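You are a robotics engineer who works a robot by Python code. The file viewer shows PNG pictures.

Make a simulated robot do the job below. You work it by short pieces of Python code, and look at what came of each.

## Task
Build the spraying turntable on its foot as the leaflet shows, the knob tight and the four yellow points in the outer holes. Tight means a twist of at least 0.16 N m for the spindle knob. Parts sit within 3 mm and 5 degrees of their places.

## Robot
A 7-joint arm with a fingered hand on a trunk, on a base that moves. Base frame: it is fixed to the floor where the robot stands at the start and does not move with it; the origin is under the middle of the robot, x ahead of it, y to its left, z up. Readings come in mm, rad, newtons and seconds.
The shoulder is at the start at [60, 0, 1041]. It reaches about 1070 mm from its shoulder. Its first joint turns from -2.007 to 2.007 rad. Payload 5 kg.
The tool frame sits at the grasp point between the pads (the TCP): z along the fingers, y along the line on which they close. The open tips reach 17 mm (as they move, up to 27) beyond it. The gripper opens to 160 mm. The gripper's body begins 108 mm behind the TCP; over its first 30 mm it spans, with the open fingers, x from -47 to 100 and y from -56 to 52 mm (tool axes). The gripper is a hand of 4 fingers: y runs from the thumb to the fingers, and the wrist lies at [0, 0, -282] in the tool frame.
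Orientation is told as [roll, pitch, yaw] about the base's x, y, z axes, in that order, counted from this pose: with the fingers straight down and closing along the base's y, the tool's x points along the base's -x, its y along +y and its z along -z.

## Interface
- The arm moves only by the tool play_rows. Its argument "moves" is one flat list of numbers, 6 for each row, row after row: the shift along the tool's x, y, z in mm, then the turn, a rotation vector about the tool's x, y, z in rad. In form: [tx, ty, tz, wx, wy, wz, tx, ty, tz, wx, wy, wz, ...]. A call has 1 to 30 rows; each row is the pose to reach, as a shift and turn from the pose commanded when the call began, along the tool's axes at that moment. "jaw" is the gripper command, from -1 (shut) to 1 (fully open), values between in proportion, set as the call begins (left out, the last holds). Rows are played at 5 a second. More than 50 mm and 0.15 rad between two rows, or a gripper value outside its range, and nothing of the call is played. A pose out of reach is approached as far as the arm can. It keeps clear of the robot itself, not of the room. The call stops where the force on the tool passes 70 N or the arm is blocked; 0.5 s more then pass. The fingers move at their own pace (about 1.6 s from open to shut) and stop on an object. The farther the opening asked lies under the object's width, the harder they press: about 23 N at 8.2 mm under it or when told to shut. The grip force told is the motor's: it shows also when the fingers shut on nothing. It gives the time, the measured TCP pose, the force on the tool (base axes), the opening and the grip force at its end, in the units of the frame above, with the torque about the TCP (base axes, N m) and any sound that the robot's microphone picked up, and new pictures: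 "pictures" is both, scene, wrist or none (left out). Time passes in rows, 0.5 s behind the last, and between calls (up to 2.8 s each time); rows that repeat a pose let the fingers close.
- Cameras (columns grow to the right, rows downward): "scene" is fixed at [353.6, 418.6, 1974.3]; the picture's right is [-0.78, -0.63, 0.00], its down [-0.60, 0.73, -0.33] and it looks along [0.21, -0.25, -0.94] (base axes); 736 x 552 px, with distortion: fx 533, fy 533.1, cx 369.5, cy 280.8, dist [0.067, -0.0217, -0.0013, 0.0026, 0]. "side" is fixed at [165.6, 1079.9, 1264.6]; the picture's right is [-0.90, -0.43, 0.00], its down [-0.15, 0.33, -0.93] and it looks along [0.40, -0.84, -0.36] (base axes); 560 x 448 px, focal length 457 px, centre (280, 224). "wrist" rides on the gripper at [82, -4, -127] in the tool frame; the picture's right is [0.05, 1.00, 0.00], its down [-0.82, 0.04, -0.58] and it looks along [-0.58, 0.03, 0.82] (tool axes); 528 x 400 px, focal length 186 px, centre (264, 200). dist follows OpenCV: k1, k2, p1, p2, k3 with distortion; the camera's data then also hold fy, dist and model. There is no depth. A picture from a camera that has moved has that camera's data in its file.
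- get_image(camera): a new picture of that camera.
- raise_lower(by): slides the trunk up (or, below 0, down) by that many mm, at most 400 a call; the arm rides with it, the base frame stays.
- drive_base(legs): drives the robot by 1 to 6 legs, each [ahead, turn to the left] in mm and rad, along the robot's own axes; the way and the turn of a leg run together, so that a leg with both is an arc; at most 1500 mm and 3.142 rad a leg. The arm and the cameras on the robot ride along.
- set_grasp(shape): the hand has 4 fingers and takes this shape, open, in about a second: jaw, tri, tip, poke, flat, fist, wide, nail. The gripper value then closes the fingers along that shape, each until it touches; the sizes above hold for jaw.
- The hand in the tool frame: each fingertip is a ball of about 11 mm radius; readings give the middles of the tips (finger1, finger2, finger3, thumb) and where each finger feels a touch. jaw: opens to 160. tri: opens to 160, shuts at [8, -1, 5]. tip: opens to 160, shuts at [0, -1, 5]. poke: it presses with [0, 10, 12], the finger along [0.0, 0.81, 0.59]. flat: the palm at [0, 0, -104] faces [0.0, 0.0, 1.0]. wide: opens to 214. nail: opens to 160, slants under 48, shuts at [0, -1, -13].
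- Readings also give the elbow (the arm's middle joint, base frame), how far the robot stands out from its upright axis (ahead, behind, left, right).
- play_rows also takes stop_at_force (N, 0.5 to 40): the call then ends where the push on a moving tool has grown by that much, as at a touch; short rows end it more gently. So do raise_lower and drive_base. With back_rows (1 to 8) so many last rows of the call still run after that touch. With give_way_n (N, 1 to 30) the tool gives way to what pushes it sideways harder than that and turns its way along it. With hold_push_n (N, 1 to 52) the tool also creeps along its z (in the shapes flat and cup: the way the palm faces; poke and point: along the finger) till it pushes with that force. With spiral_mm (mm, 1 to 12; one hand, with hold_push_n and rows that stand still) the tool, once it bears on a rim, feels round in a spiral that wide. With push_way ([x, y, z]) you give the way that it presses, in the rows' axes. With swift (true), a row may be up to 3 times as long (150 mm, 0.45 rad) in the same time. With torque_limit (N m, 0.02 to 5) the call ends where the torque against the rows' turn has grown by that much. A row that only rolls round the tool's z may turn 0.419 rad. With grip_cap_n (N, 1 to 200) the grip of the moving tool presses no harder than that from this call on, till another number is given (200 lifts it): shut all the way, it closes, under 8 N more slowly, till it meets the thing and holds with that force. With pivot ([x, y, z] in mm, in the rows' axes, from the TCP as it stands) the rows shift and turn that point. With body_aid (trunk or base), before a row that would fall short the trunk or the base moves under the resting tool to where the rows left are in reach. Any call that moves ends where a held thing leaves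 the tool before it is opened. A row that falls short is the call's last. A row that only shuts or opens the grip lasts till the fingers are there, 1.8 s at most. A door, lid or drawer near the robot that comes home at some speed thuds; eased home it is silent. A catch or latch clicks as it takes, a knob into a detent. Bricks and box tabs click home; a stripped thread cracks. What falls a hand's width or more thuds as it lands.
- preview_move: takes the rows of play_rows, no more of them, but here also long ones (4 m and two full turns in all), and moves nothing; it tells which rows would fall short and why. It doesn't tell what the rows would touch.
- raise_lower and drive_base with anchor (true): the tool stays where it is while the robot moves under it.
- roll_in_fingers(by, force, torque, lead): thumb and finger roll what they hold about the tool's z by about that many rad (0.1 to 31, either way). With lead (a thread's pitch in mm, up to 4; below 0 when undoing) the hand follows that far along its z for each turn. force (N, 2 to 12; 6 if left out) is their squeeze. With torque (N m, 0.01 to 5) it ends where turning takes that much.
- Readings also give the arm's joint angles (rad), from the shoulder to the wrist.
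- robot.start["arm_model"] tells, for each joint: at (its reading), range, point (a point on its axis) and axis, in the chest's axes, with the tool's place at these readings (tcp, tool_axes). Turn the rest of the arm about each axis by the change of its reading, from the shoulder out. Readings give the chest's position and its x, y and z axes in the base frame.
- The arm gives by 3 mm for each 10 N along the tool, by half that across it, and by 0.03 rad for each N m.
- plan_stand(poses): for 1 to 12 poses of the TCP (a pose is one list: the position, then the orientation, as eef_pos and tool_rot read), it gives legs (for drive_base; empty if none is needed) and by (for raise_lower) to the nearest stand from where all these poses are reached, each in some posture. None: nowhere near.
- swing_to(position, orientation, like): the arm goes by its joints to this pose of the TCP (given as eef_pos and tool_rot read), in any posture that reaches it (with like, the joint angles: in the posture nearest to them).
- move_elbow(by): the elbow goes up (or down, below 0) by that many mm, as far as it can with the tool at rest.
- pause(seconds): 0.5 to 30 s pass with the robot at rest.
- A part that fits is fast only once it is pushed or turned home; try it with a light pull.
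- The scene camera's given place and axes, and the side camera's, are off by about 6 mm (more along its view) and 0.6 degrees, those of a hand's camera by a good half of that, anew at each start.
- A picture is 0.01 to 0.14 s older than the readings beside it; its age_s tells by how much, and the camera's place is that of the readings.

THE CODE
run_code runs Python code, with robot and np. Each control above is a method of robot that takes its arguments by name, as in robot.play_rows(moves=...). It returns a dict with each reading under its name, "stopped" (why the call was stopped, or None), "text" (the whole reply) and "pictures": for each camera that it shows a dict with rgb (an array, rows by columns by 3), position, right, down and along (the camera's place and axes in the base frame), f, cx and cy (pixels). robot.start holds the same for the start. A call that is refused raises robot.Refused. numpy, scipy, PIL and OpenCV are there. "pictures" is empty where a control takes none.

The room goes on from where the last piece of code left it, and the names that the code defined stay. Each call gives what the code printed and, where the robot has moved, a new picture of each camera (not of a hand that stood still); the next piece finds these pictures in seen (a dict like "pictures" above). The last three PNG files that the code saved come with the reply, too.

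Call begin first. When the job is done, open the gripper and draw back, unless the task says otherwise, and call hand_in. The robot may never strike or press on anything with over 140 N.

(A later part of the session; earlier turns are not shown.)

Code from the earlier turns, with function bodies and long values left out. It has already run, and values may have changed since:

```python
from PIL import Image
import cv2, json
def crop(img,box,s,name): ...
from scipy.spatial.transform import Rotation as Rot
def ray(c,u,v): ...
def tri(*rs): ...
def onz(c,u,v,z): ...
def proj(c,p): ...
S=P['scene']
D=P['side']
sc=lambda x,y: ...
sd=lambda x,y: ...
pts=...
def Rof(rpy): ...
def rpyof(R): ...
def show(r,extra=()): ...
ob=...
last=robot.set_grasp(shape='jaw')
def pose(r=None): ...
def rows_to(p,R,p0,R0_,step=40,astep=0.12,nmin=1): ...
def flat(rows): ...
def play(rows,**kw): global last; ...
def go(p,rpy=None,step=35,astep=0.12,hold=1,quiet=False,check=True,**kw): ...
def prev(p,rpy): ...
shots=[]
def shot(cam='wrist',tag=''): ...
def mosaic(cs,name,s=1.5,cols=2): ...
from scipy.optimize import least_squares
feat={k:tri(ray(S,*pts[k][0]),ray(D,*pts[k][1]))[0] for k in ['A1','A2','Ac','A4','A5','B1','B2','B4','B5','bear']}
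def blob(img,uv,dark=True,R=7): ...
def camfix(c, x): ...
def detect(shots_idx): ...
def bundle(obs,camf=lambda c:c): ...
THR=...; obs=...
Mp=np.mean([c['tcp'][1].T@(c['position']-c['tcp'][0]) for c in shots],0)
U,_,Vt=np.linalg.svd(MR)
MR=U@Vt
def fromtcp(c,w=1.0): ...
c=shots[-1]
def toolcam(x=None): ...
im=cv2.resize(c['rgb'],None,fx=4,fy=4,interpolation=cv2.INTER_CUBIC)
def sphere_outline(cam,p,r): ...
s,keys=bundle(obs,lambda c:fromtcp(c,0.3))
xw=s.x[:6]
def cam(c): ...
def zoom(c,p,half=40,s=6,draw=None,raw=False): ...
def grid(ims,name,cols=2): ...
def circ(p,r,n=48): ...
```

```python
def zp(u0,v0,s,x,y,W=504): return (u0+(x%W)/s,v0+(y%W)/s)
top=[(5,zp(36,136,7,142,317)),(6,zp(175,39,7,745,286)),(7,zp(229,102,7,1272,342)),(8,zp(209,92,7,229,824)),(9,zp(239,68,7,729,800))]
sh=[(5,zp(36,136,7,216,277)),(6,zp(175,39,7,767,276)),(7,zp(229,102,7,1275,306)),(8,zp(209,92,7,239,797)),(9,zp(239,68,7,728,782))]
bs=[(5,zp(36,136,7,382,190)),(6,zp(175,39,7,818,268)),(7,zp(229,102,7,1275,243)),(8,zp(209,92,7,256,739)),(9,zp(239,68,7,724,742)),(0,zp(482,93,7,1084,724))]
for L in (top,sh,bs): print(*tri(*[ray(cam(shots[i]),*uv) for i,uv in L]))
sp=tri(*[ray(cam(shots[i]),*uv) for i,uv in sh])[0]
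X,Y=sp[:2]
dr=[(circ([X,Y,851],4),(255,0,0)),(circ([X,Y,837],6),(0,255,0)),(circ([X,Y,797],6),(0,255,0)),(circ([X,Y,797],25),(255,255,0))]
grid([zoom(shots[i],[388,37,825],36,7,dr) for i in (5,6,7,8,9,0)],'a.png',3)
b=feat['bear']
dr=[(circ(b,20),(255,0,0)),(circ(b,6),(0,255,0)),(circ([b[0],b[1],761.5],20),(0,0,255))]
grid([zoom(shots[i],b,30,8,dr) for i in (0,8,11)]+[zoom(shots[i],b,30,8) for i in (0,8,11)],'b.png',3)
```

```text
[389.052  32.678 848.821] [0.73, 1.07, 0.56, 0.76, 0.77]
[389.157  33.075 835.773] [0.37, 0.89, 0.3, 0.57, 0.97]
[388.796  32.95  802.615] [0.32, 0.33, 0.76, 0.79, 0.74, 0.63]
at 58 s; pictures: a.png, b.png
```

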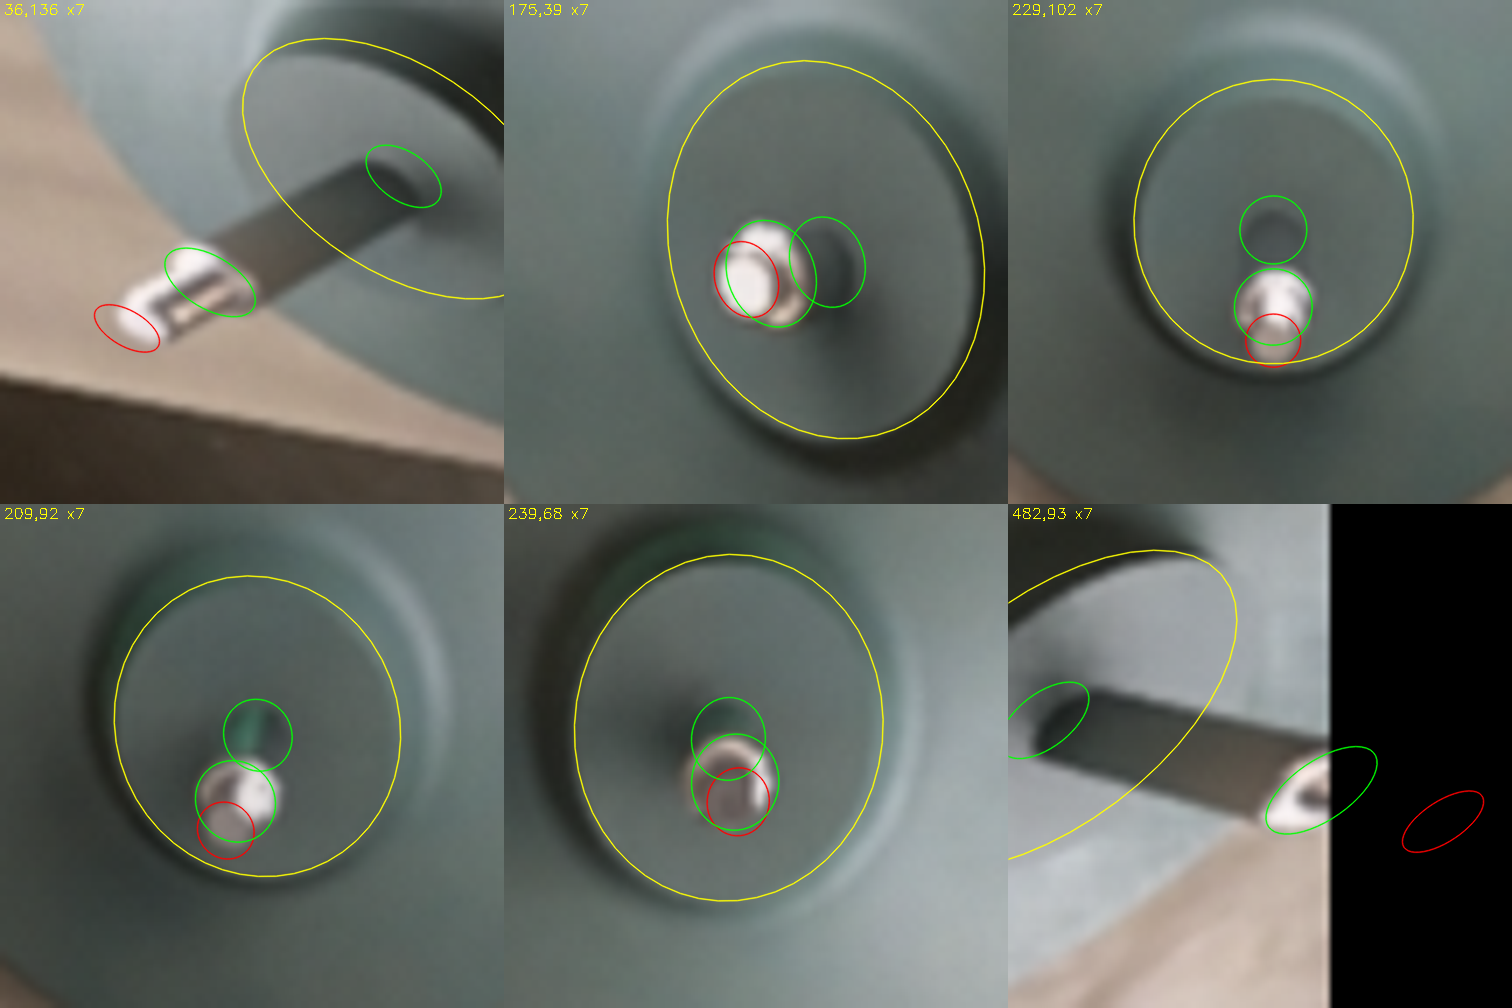

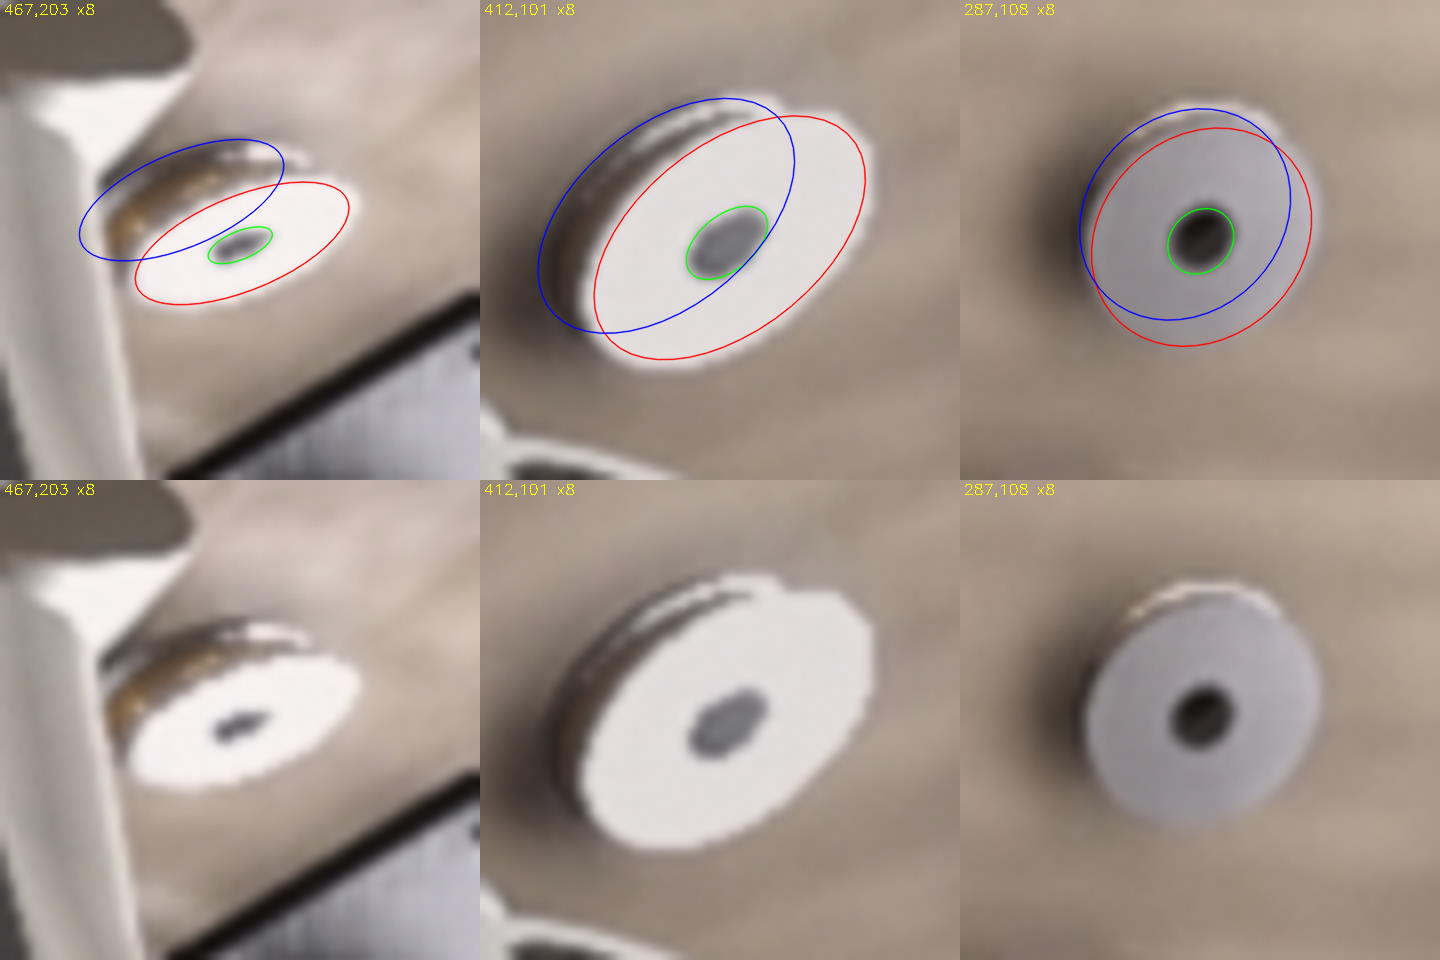

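```python
SP=np.array([389.0,32.9])
def meas(r):
    p,R=pose(r)
    c=r['pictures'].get('wrist') if r.get('pictures') else None
    if c is None: return p,R
    M=np.array([c['right'],c['down'],c['along']]).T; U,_,Vt=np.linalg.svd(M); R2=U@Vt@MR.T
    R3=R@Rot.from_rotvec(0.7*Rot.from_matrix(R.T@R2).as_rotvec()).as_matrix()
    p2=c['position']-R3@Mp
    return 0.4*p+0.6*p2,R3
class St: pass
st=St(); st.p,st.R=pose(); st.n=1
def sync(r=None):
    st.p,st.R=meas(r or last); st.n=1
def keep(r,tag=''):
    c=dict(r['pictures']['wrist']); c['tcp']=pose(r); c['tag']=tag; c['tips']=r['fingertips']; c['cmd']=(st.p.copy(),st.R.copy()); shots.append(c); return c
def touchinfo(r): return {k:v for k,v in r.items() if k not in robot.start and k!='pictures'}
def go(p=None,rpy=None,step=35,astep=0.13,hold=2,quiet=False,fuse=True,d=None,**kw):
    global last
    if p is None: p=st.p+(np.array(d,float) if d is not None else 0)
    p=np.array(p,float)
    R=st.R if rpy is None else (np.array(rpy) if np.ndim(rpy)==2 else Rof(rpy))
    rows=rows_to(p,R,st.p,st.R,step,astep); rows+=[rows[-1]]*hold
    assert len(rows)<=30,len(rows)
    kw.setdefault('pictures','wrist')
    r=play(rows,**kw)
    pm,Rm=meas(r)
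    special=any(k in kw for k in('hold_push_n','give_way_n','spiral_mm'))
    if r['stopped'] or special or np.linalg.norm(pm-p)>8: sync(r)
    else:
        st.p,st.R=p.copy(),R.copy()
        if fuse and np.linalg.norm(r['contact_force'])<4.5:
            st.n=min(st.n+1,5); st.p=st.p+(pm-st.p)/st.n
            st.R=st.R@Rot.from_rotvec(Rot.from_matrix(st.R.T@Rm).as_rotvec()/st.n).as_matrix()
    if 'wrist' in r['pictures']: keep(r)
    if not quiet:
        print('t',r['time_s'],'meas',pm.round(1),rpyof(Rm),'F',r['contact_force'],'T',r['torque'],'w',r['grip_width'],'ff',r['finger_force'],'stop',r['stopped'],touchinfo(r) or '')
    if r['stopped'] and not any(k in kw for k in('stop_at_force','torque_limit','spiral_mm')): raise RuntimeError(r['text'])
    return r
def J(w): return w/80.-1
go([578,205,920],[0,0,0],jaw=J(70))
go([578,218,860],[0,0,0])
go([578,218,820],[0,0,0])
print(last['text'])
```

```text
t 59.8 meas [579.8 205.5 920.9] [-0.001 -0.001 -0.005] F [-0.2, -1.0, -0.3] T [-0.03, 0.01, 0.02] w 87.7 ff 0.1 stop None {'mean force': [0.14, 0.09, 0.32], "joints allow a turn about the tool's z of": [6.283, -1.745]}
t 60.9 meas [578.2 218.  859.7] [-0.003 -0.    -0.005] F [0.1, 0.0, 1.0] T [-0.03, 0.0, 0.0] w 70.3 ff 0.0 stop None {'mean force': [0.02, -0.02, -0.73], "joints allow a turn about the tool's z of": [6.283, -1.92]}
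t 61.8 meas [578.6 218.1 822. ] [ 0.002 -0.004  0.002] F [0.6, -0.4, 0.0] T [-0.02, 0.01, -0.01] w 70.3 ff 0.2 stop None {'mean force': [0.31, 0.41, -0.55], "joints allow a turn about the tool's z of": [5.934, -2.094]}
time_s: 61.8
eef_pos: [577.4, 218.0, 821.3]
tool_rot: [0.004, -0.004, 0.001]
contact_force: [0.6, -0.4, 0.0]
mean force: [0.31, 0.41, -0.55]
torque: [-0.02, 0.01, -0.01]
grip_width: 70.3
finger_force: 0.2
shape: jaw
fingertips: [[29.8, 44.6, 6.0], [0.0, 44.3, 6.8], [-29.8, 44.9, 5.6], [-0.5, -48.7, 3.6]]
joint angles: [-0.147, 0.604, 0.325, 1.737, -0.504, 0.976, -1.25]
elbow: [308.4, 49.4, 1339.6]
joints allow a turn about the tool's z of: [5.934, -2.094]
trunk travel left (down, up): [-650.0, 340.0]
robot x, y, heading: [3.5, 2.2, 0.0]
stands out: [638.0, 302.0, 345.0, 345.0]
chest position: [-0.7, -1.0, 1041.0]
chest axes: [[1.0, 0.0, 0.0002], [0.0, 1.0, 0.0], [-0.0002, 0.0, 1.0]]
at 62 s; pictures: scene, wrist, side
```

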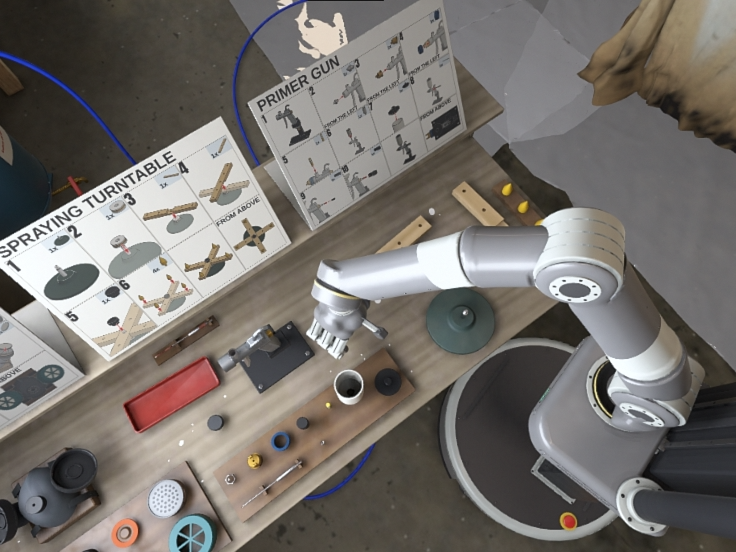

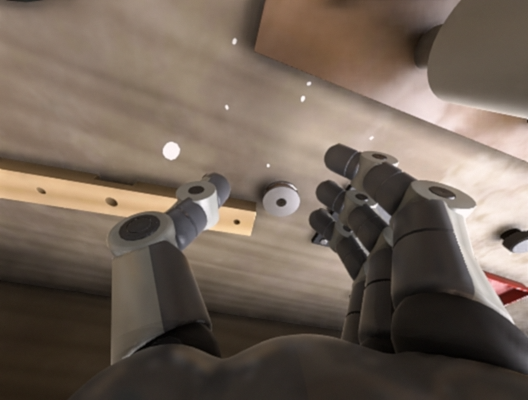

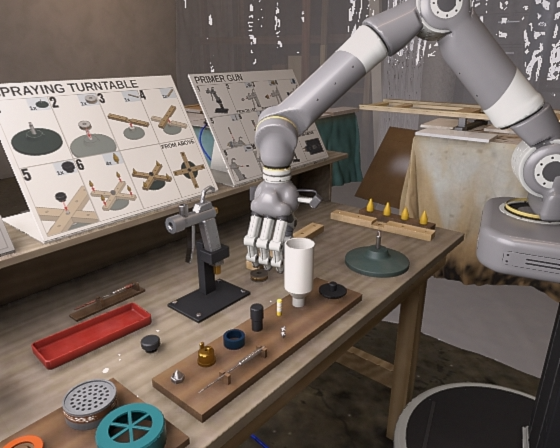

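```python
THR=3
def refit(idx):
    global xw,obs
    obs=detect(idx); s,keys=bundle(obs,lambda c:fromtcp(c,0.3)); xw=s.x[:6]
    for j,k in enumerate(keys): feat[k]=s.x[6+3*j:9+3*j]
    print(len(obs),'rms',np.sqrt(np.mean(s.fun[:-6]**2)),xw)
refit(range(len(shots)))
for k in ('bear','w2','w4','B2','Bc','B4','B5'): print(k,feat[k],sum(o[1]==k for o in obs))
b=feat['bear']
go([b[0],b[1]+1,795],[0,0,0])
r=go([b[0],b[1]+1,772],[0,0,0],step=2,hold=0,stop_at_force=3)
print(r['text'])
dr=[(circ(b,21),(255,0,0)),(circ(b,6.3),(0,255,0)),(circ([b[0],b[1],762],21),(0,0,255))]
grid([zoom(shots[i],b,36,7,dr) for i in (-4,-3,-2,-1)],'b.png',2)
```

```text
121 rms 0.35011836865151863 [-6.751 -1.139  2.015 -0.002 -0.008 -0.005]
bear [578.152 217.904 774.833] 5
w2 [572.473 113.679 760.407] 9
w4 [528.364 173.933 760.436] 7
B2 [617.626 -26.189 779.969] 8
Bc [628.849  42.651 779.474] 8
B4 [639.013 111.779 780.244] 6
B5 [650.506 181.511 779.166] 6
t 62.9 meas [578.3 219.6 796.5] [ 0.002 -0.002  0.002] F [0.5, 0.0, 0.1] T [0.02, -0.02, -0.04] w 70.3 ff 0.0 stop None {'mean force': [-0.15, -0.19, -0.75], "joints allow a turn about the tool's z of": [5.934, -2.094]}
t 65.5 meas [578.8 219.2 778.7] [ 0.003 -0.     0.002] F [0.9, -0.7, 1.4] T [0.02, -0.01, 0.03] w 70.1 ff 0.0 stop stopped in row 11: the force on the tool changed by as much as was asked; the commanded pose now lies on the row's line, as far along as the tool got {'touch': [None, [0.4, 46.4, 19.0], None, None], "joints allow a turn about the tool's z of": [5.76, -2.094], 'stopped in row 11': "the force on the tool changed by as much as was asked; the commanded pose now lies on the row's line, as far along as the tool got"}
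time_s: 65.5
eef_pos: [578.6, 219.8, 779.1]
tool_rot: [0.002, -0.001, 0.002]
contact_force: [0.9, -0.7, 1.4]
torque: [0.02, -0.01, 0.03]
grip_width: 70.1
finger_force: 0.0
shape: jaw
fingertips: [[29.8, 44.6, 6.0], [0.9, 45.4, 5.7], [-29.8, 44.9, 5.6], [-0.5, -48.7, 3.6]]
touch: [-, [0.4, 46.4, 19.0], -, -]
joint angles: [-0.162, 0.677, 0.307, 1.744, -0.508, 0.887, -1.199]
elbow: [325.6, 55.2, 1317.5]
joints allow a turn about the tool's z of: [5.76, -2.094]
trunk travel left (down, up): [-650.0, 340.0]
robot x, y, heading: [3.5, 2.2, 0.0]
stands out: [640.0, 302.0, 345.0, 345.0]
chest position: [-0.5, -0.9, 1041.0]
chest axes: [[1.0, 0.0, 0.0], [0.0, 1.0, -0.0001], [0.0, 0.0001, 1.0]]
stopped in row 11: the force on the tool changed by as much as was asked; the commanded pose now lies on the row's line, as far along as the tool got
at 66 s; pictures: scene, wrist, side, b.png
```

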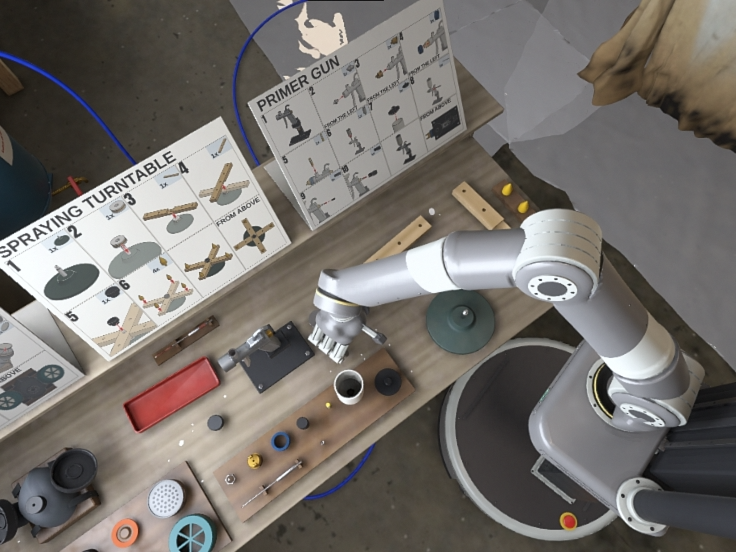

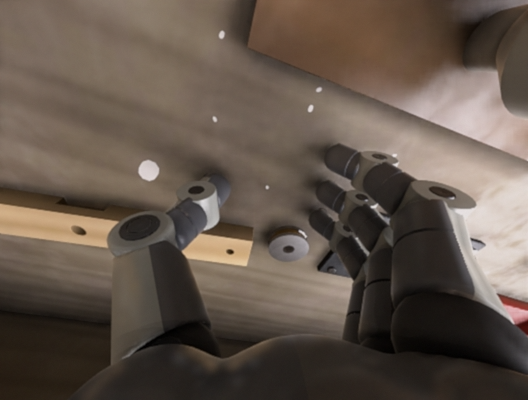

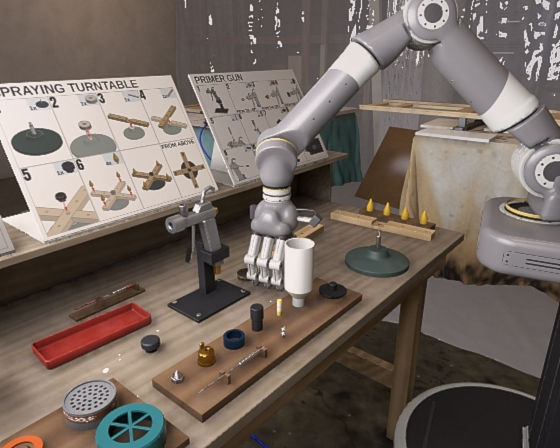

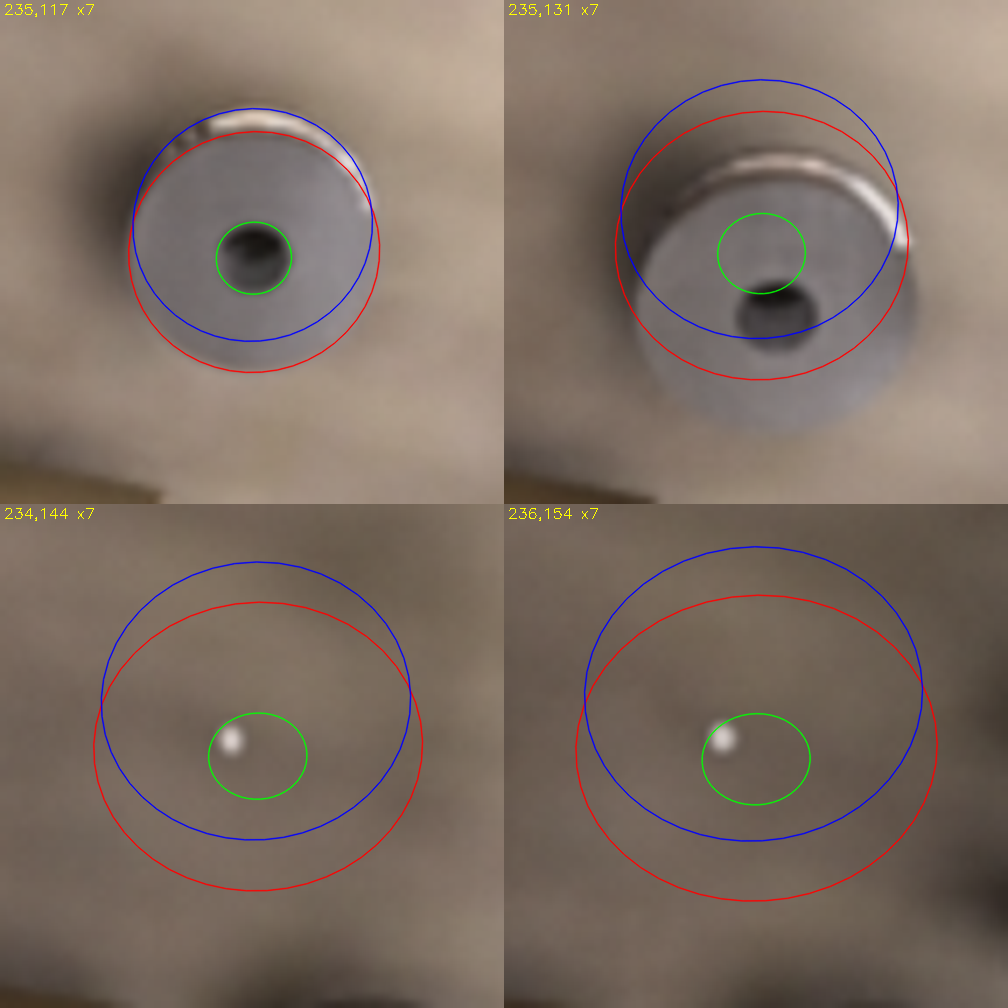

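```python
ZT=778.7-19
go(d=[0,0,25]); go(d=[0,0,60])
c1=shots[-1]
last=robot.pause(seconds=3); print(last['text'][-200:])
c2=shot()
print(np.abs(c1['rgb'].astype(int)-c2['rgb']).mean())
for i in (-7,-6,-5,-4,-3,-2,-1):
    c=shots[i]; print(i,c['tcp'][0])
mosaic([shots[i] for i in (-7,-6,-5,-4,-2,-1)],'a.png',1.0,3)
```

```text
t 66.2 meas [579.7 219.6 804.8] [ 0.002 -0.002  0.002] F [0.1, -0.4, -0.6] T [-0.03, 0.03, 0.0] w 70.1 ff 0.0 stop None {'mean force': [-0.24, -0.46, 0.83], "joints allow a turn about the tool's z of": [5.934, -2.094]}
t 67.2 meas [577.7 220.  864.5] [ 0.002 -0.     0.002] F [0.8, 0.9, 1.0] T [-0.01, 0.0, 0.02] w 70.1 ff 0.0 stop None {'mean force': [-0.32, -0.39, 0.71], "joints allow a turn about the tool's z of": [6.283, -1.92]}
 340.0]
robot x, y, heading: [3.5, 2.2, 0.0]
stands out: [637.0, 302.0, 345.0, 345.0]
chest position: [-0.4, -0.9, 1041.0]
chest axes: [[1.0, 0.0, -0.0001], [0.0, 1.0, -0.0001], [0.0001, 0.0001, 1.0]]
1.5001972853535352
-7 [578.3 217.2 859.6]
-6 [577.4 218.  821.3]
-5 [577.5 219.2 795.6]
-4 [578.6 219.8 779.1]
-3 [578.7 218.1 804.7]
-2 [577.4 219.  864.5]
-1 [577.4 218.9 864.4]
at 70 s; pictures: scene, wrist, side, a.png
```

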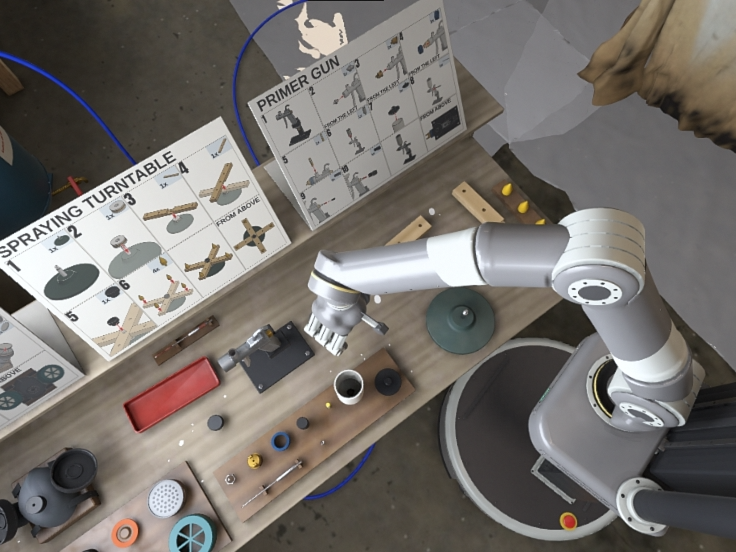

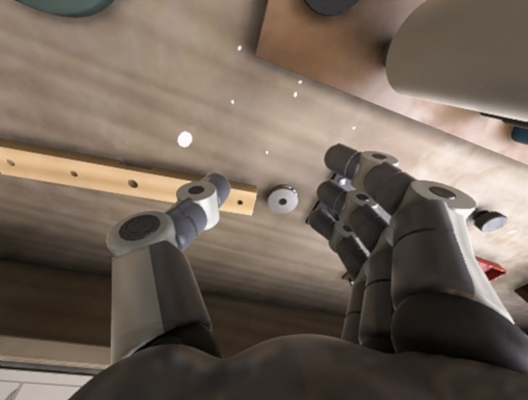

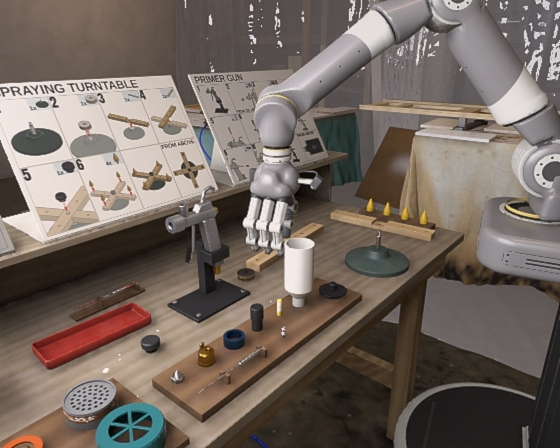

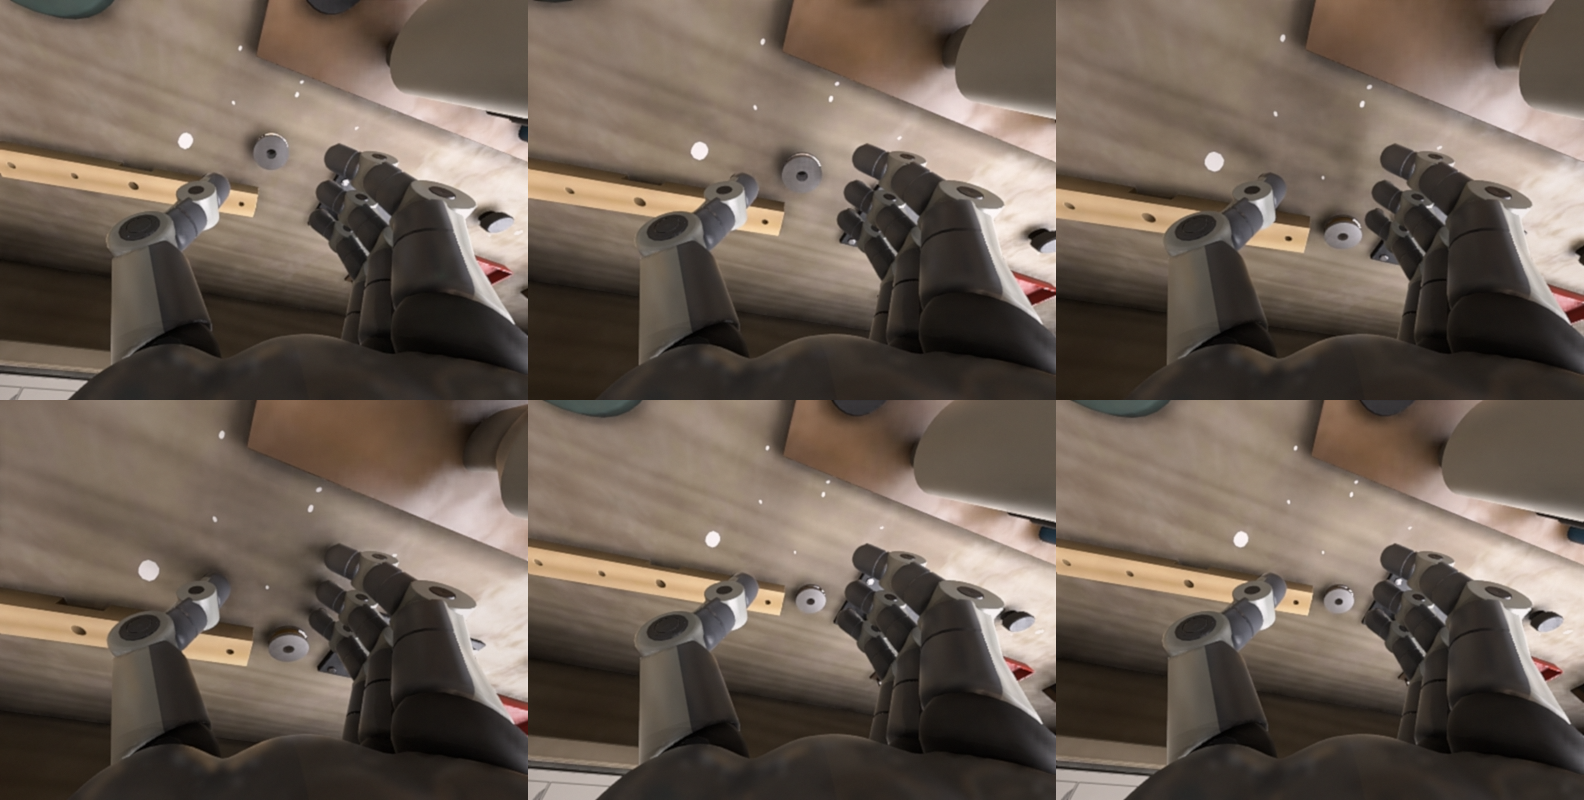

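```python
L=[]
for i,uv in ((-5,(287,236)),(-4,(289,249)),(-2,(283,201))):
    b=blob(shots[i]['rgb'],np.array(uv),R=8); print(b); L.append(ray(cam(shots[i]),*(b+0.5))); print(onz(cam(shots[i]),*(b+0.5),774))
print(tri(*L))
# calibrate fixed cameras from features
def fitfixed(c,pairs):
    f=lambda x: np.r_[np.ravel([proj(camfix(c,x),p)-uv for p,uv in pairs]),x[:3]/8*0.3,x[3:]/0.012*0.3]
    s=least_squares(f,np.zeros(6),loss='soft_l1',f_scale=0.4,x_scale='jac'); print(s.x,np.sqrt(np.mean(s.fun[:-6]**2))); return s.x
ks=['A1','A2','Ac','A4','A5','B1','B2','B4','B5']
xs=fitfixed(S,[(feat[k],np.array(pts[k][0])+0.5) for k in ks]+[(np.r_[SP,848.8],np.array(pts['spindle top'][0])+.5),(feat['bear'],np.array(pts['bear'][0])+.5)])
xd=fitfixed(D,[(feat[k],np.array(pts[k][1])+0.5) for k in ks]+[(np.r_[SP,848.8],np.array(pts['spindle top'][1])+.5),(feat['bear'],np.array(pts['bear'][1])+.5)])
Sc=camfix(S,xs);Dc=camfix(D,xd)
def tri2(a,b): return tri(ray(Sc,a[0]+.5,a[1]+.5),ray(Dc,b[0]+.5,b[1]+.5))
for k,(a,b) in list(ob.items())+[(k,pts[k]) for k in('p1','p2','p3','p4','knob','cup','corner')]+[('shelf',((503.1,108.5),(347.5,152.8)))]: print(k,*tri2(a,b))
print('shelf edge',onz(Sc,280.5,60+985/5+.5,942),onz(Sc,280.5+300/5,60.5+800/5,942))
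print('plate',onz(Sc,291,321,765),onz(Sc,314.5,354.5,765))
crop(S['rgb'],(200,280,360,410),7,'a.png')
crop(seen['side']['rgb'],(140,170,320,330),6,'b.png')
```

```text
[286.181 236.385]
[650.46  241.239 774.   ]
[287.902 248.928]
[650.47  240.753 774.   ]
[281.894 201.153]
[649.621 241.893 774.   ]
(array([648.784, 240.997, 775.423]), [0.16, 0.6, 0.7])
[ 10.154 -13.169  -7.01   -0.011  -0.005   0.002] 0.30422348744265026
[-2.948 -4.77  -4.473 -0.001  0.003 -0.004] 0.2668127567850611
leaflet1 BR [757.955 175.736 942.486] [0.03, 0.03]
leaflet1 TR [ 903.513  135.691 1204.536] [0.9, 0.9]
leaflet1 BL [865.352 583.67  943.156] [0.29, 0.29]
leaflet2 BL [743.404 128.409 944.123] [2.56, 2.56]
leaflet2 BR [ 639.847 -294.136  933.712] [0.44, 0.44]
leaflet2 TL [ 892.602   79.247 1204.25 ] [1.97, 1.97]
leaflet2 TR [ 773.577 -307.882 1198.499] [5.76, 5.76]
gun hook [ 657.336  346.624 1005.986] [4.93, 4.93]
gun nozzle [685.1   454.456 960.454] [2.13, 2.13]
plate c [637.571 451.937 762.026] [1.26, 1.26]
plate c2 [600.784 309.242 763.092] [0.81, 0.81]
p1 [ 494.073 -304.121  821.234] [0.74, 0.74]
p2 [ 436.615 -290.201  820.92 ] [0.38, 0.38]
p3 [ 378.962 -275.182  820.305] [0.58, 0.58]
p4 [ 320.948 -259.923  820.503] [0.58, 0.58]
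knob [666.924 559.125 781.775] [0.11, 0.11]
cup [479.976 321.383 911.823] [0.32, 0.32]
corner [ 204.002 -274.167  759.643] [1.2, 1.2]
shelf [ 600.834 -376.777  941.498] [0.52, 0.52]
shelf edge [754.877 213.779 942.   ] [711.99   69.611 942.   ]
plate [696.361 284.653 765.   ] [601.146 309.706 765.   ]
at 70 s; pictures: a.png, b.png
```

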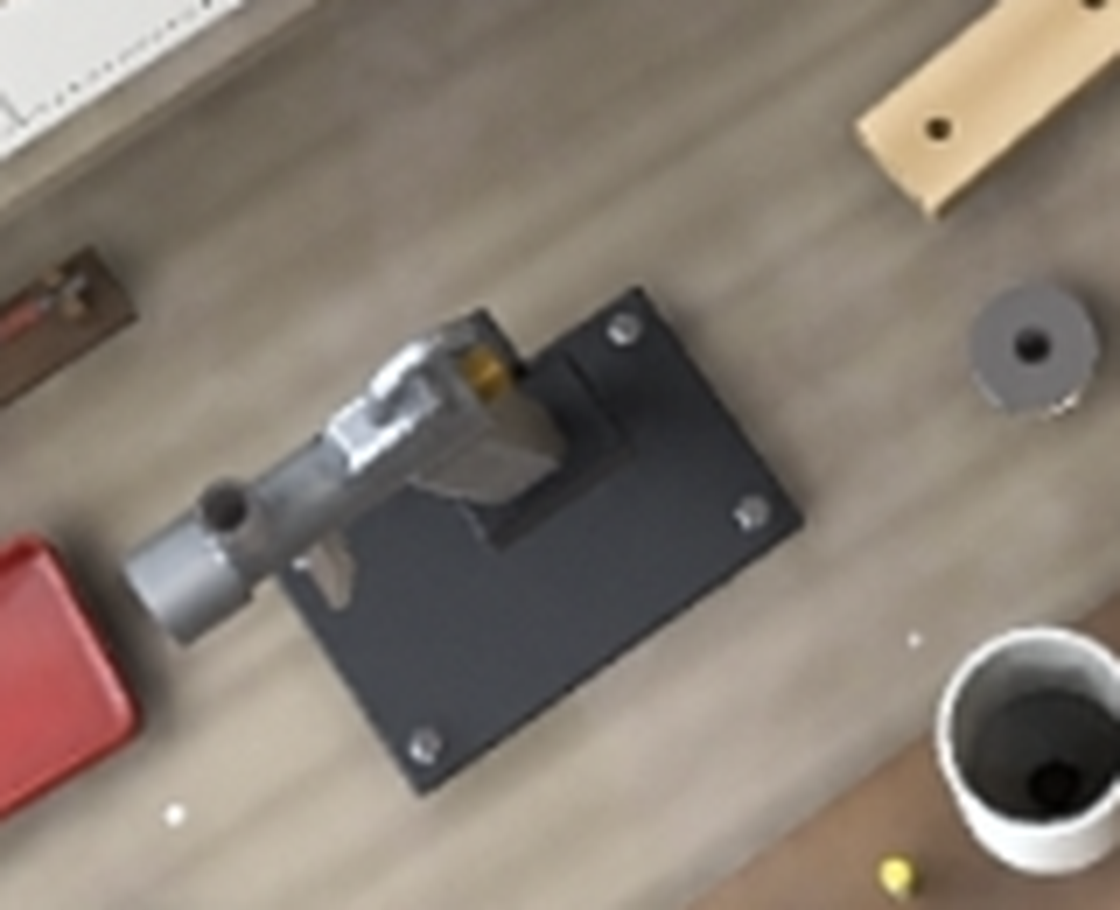

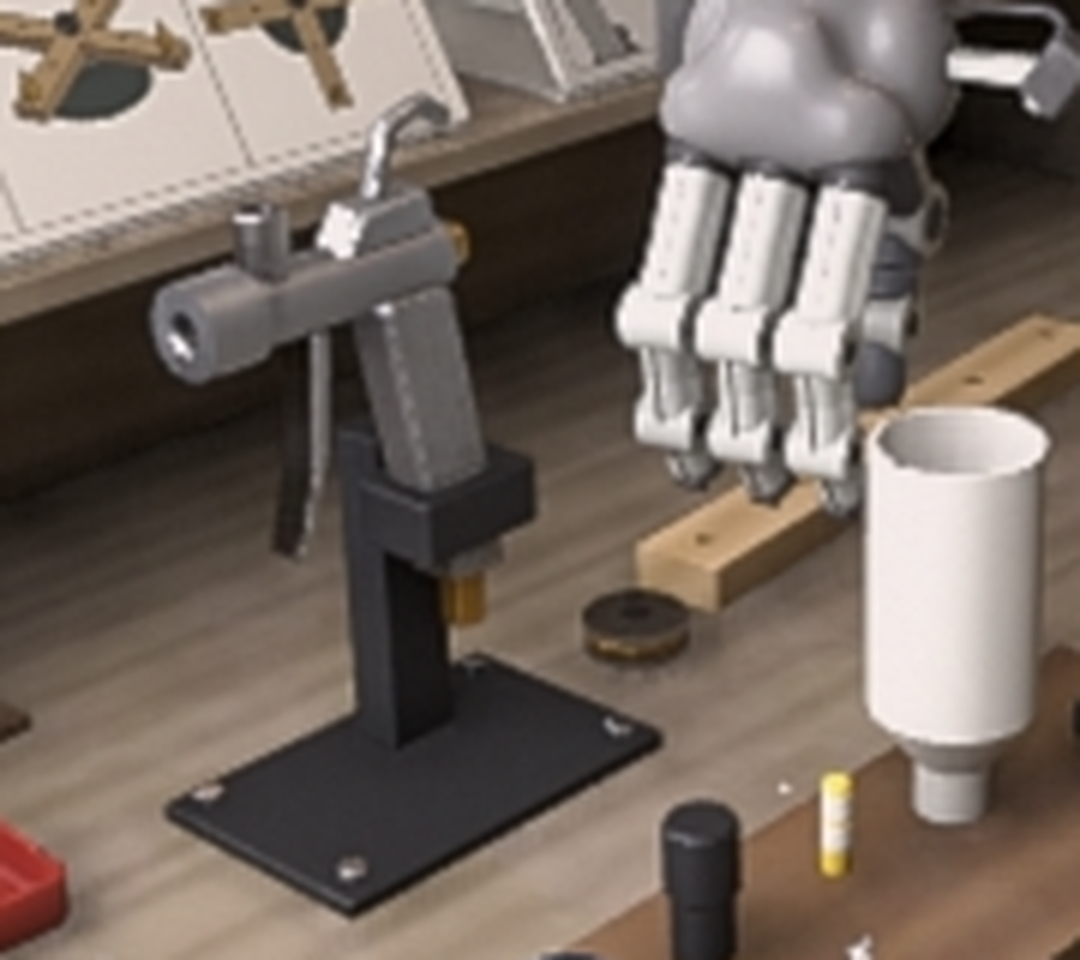

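```python
print(prev([580,190,880],[0,0,1.33])[:200])
go([580,190,880],[0,0,0.3]); go([580,190,880],[0,0,1.33],jaw=J(62)); print(last['joint angles'],last['elbow'])
go([600,215,830],[0,0,1.33]); print(last['joint angles'],last['elbow'])
print(prev([650,241,780],[0,0,1.33])[:200])
```

```text
every row is in reach
fingertips at the last pose, as now bent (base frame): [[530.0, 171.0, 874.0], [536.0, 201.0, 874.0], [544.0, 230.0, 874.0], [627.0, 178.0, 876.0]]
t 71.3 meas [579.1 188.3 880.2] [-0.003  0.002  0.299] F [0.4, -0.3, 0.8] T [0.01, 0.01, 0.01] w 70.1 ff 0.1 stop None {'mean force': [0.16, -0.35, 0.11], "joints allow a turn about the tool's z of": [6.283, -1.571]}
t 73.4 meas [579.7 190.7 879.9] [0.003 0.003 1.331] F [-0.4, -0.5, -0.2] T [0.01, 0.01, 0.0] w 61.3 ff 0.1 stop None {'mean force': [-0.28, 0.01, -0.41], "joints allow a turn about the tool's z of": [6.283, -0.524]}
[0.108, 0.557, 0.6, 1.726, -0.681, 1.147, -2.583] [294.5, -2.5, 1350.5]
t 74.5 meas [599.4 214.3 829.9] [ 0.003 -0.     1.327] F [0.0, 0.4, 0.3] T [-0.01, 0.01, 0.01] w 61.4 ff 0.1 stop None {'mean force': [0.39, 0.46, -0.25], "joints allow a turn about the tool's z of": [6.283, -0.698]}
[0.035, 0.684, 0.562, 1.662, -0.724, 1.082, -2.499] [334.1, 12.0, 1317.3]
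every row is in reach
fingertips at the last pose, as now bent (base frame): [[603.0, 223.0, 774.0], [611.0, 251.0, 774.0], [618.0, 281.0, 775.0], [693.0, 232.0, 777.0]]
at 74 s; pictures: scene, wrist, side
```

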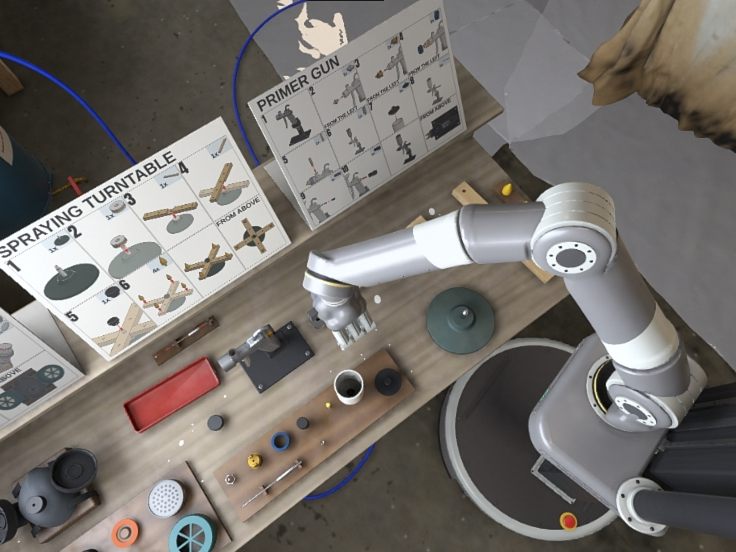

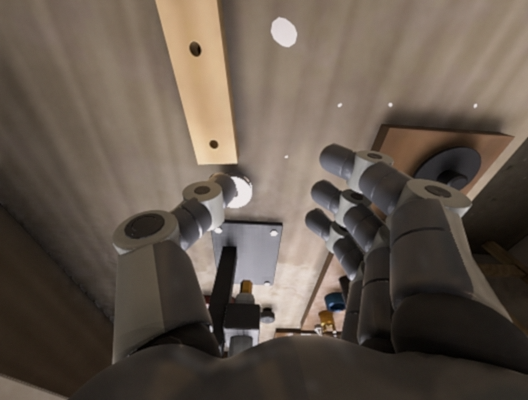

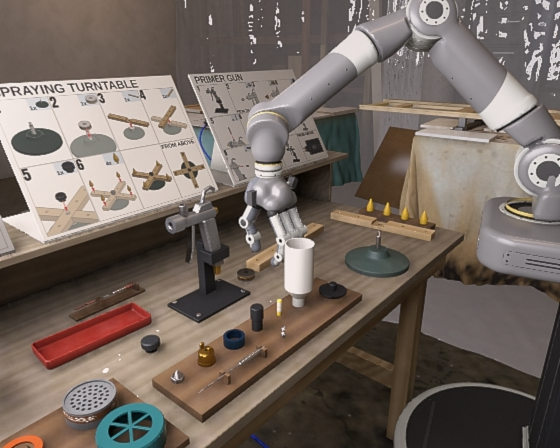

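```python
def tilt(yaw,ax=0,ay=0): return Rof([0,0,yaw])@Rot.from_rotvec([ax,ay,0]).as_matrix()
go([625,228,810],tilt(1.33,-0.02),step=10,stop_at_force=6)
go([649,241,806],tilt(1.33,-0.02),step=10,stop_at_force=6)
c=shots[-1]; uv=proj(cam(c),[650,241,774]); b=blob(c['rgb'],uv-.5,R=12); print(uv,b, None if b is None else onz(cam(c),*(b+.5),774))
b=np.array([650,241,774.])
dr=[(circ(b,21),(255,0,0)),(circ(b,6.3),(0,255,0))]
grid([zoom(c,b,70,6,dr)],'b.png',1)
```

```text
t 76.4 meas [625.3 227.4 809.3] [ 0.022 -0.     1.328] F [-0.3, 0.5, 0.0] T [-0.04, 0.0, -0.01] w 61.4 ff 0.0 stop None {'mean force': [0.46, -0.02, -0.03], "joints allow a turn about the tool's z of": [6.283, -0.524]}
t 78.1 meas [648.8 242.  804.4] [ 0.022 -0.001  1.329] F [0.1, 0.5, -0.1] T [0.0, 0.0, -0.05] w 61.4 ff 0.1 stop None {'mean force': [0.25, -0.01, -0.32], "joints allow a turn about the tool's z of": [6.283, -0.524]}
[270.259 174.833] [271.388 175.316] [648.681 242.314 774.   ]
at 78 s; pictures: scene, wrist, side, b.png
```

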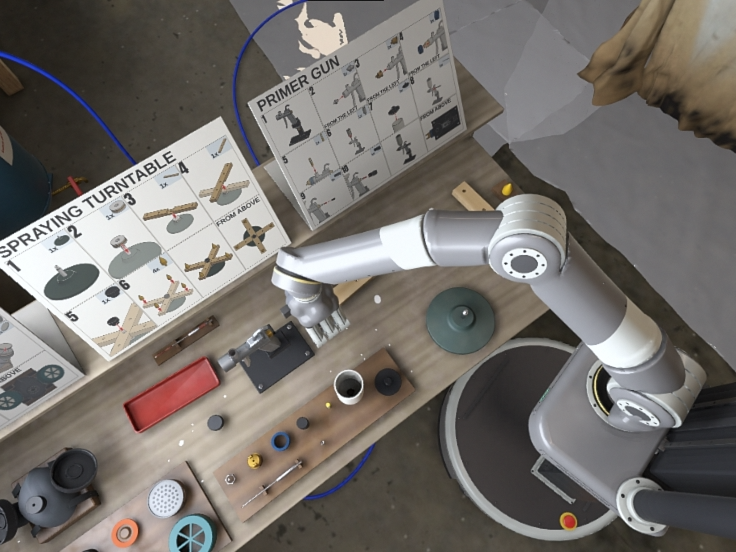

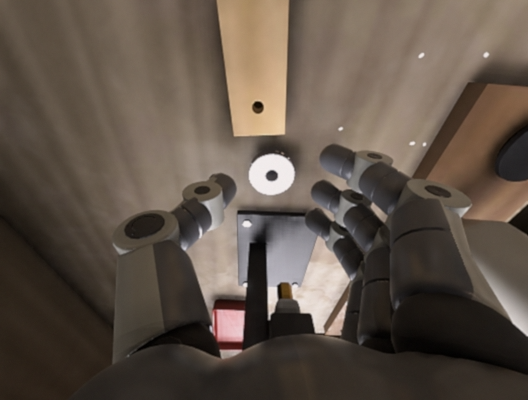

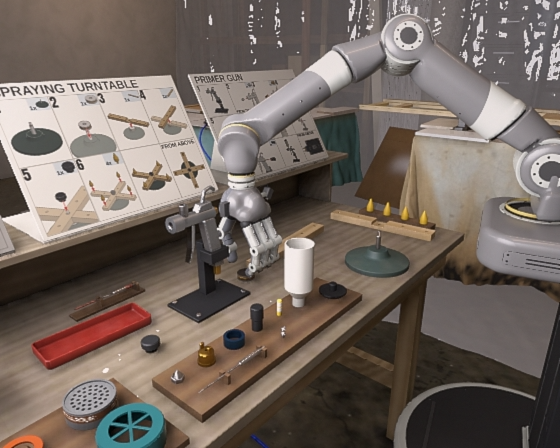

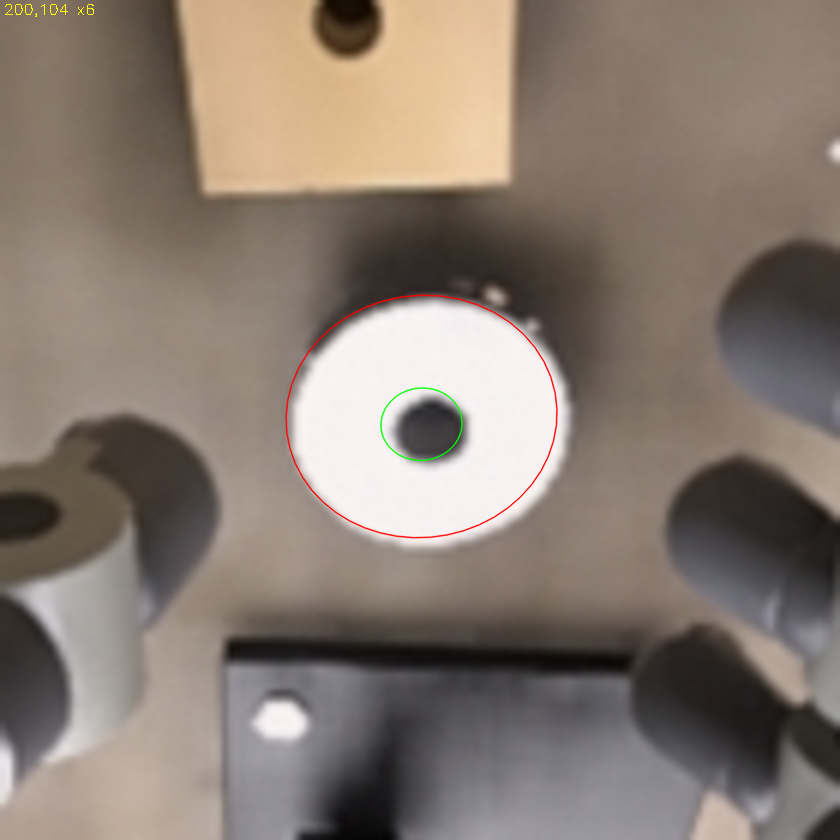

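```python
def intool(c,uv,z):
    # point seen at pixel uv lying at tool-frame depth z
    return onz(toolcam(),uv[0],uv[1],z)
go([648.2,242.2,786],step=6,stop_at_force=4)
go([648.2,242.2,774],step=1.5,hold=0,stop_at_force=2.5)
c=shots[-1]; uv=proj(cam(c),[649,242,774]); b=blob(c['rgb'],uv-.5,R=14); print(uv,b, onz(cam(c),*(b+.5),774), intool(c,b+.5,st.p[2]-774))
```

```text
t 79.5 meas [647.6 241.4 784.3] [0.022 0.    1.329] F [-0.3, 0.5, -1.1] T [-0.01, -0.01, -0.02] w 61.4 ff 0.0 stop None {'mean force': [0.1, -0.13, 0.14], "joints allow a turn about the tool's z of": [6.283, -0.524]}
t 81.3 meas [648.4 242.1 780. ] [ 0.021 -0.     1.328] F [-0.6, 0.2, 0.1] T [0.0, -0.02, 0.03] w 61.4 ff 0.0 stop stopped in row 6: the force on the tool changed by as much as was asked; the commanded pose now lies on the row's line, as far along as the tool got {'touch': [None, None, None, [1.1, -49.7, 18.6]], "joints allow a turn about the tool's z of": [6.283, -0.524], 'stopped in row 6': "the force on the tool changed by as much as was asked; the commanded pose now lies on the row's line, as far along as the tool got"}
[272.633 189.501] [271.612 188.715] [649.376 241.64  774.   ] [ 0.666 -1.073  6.026]
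at 81 s; pictures: scene, wrist, side
```

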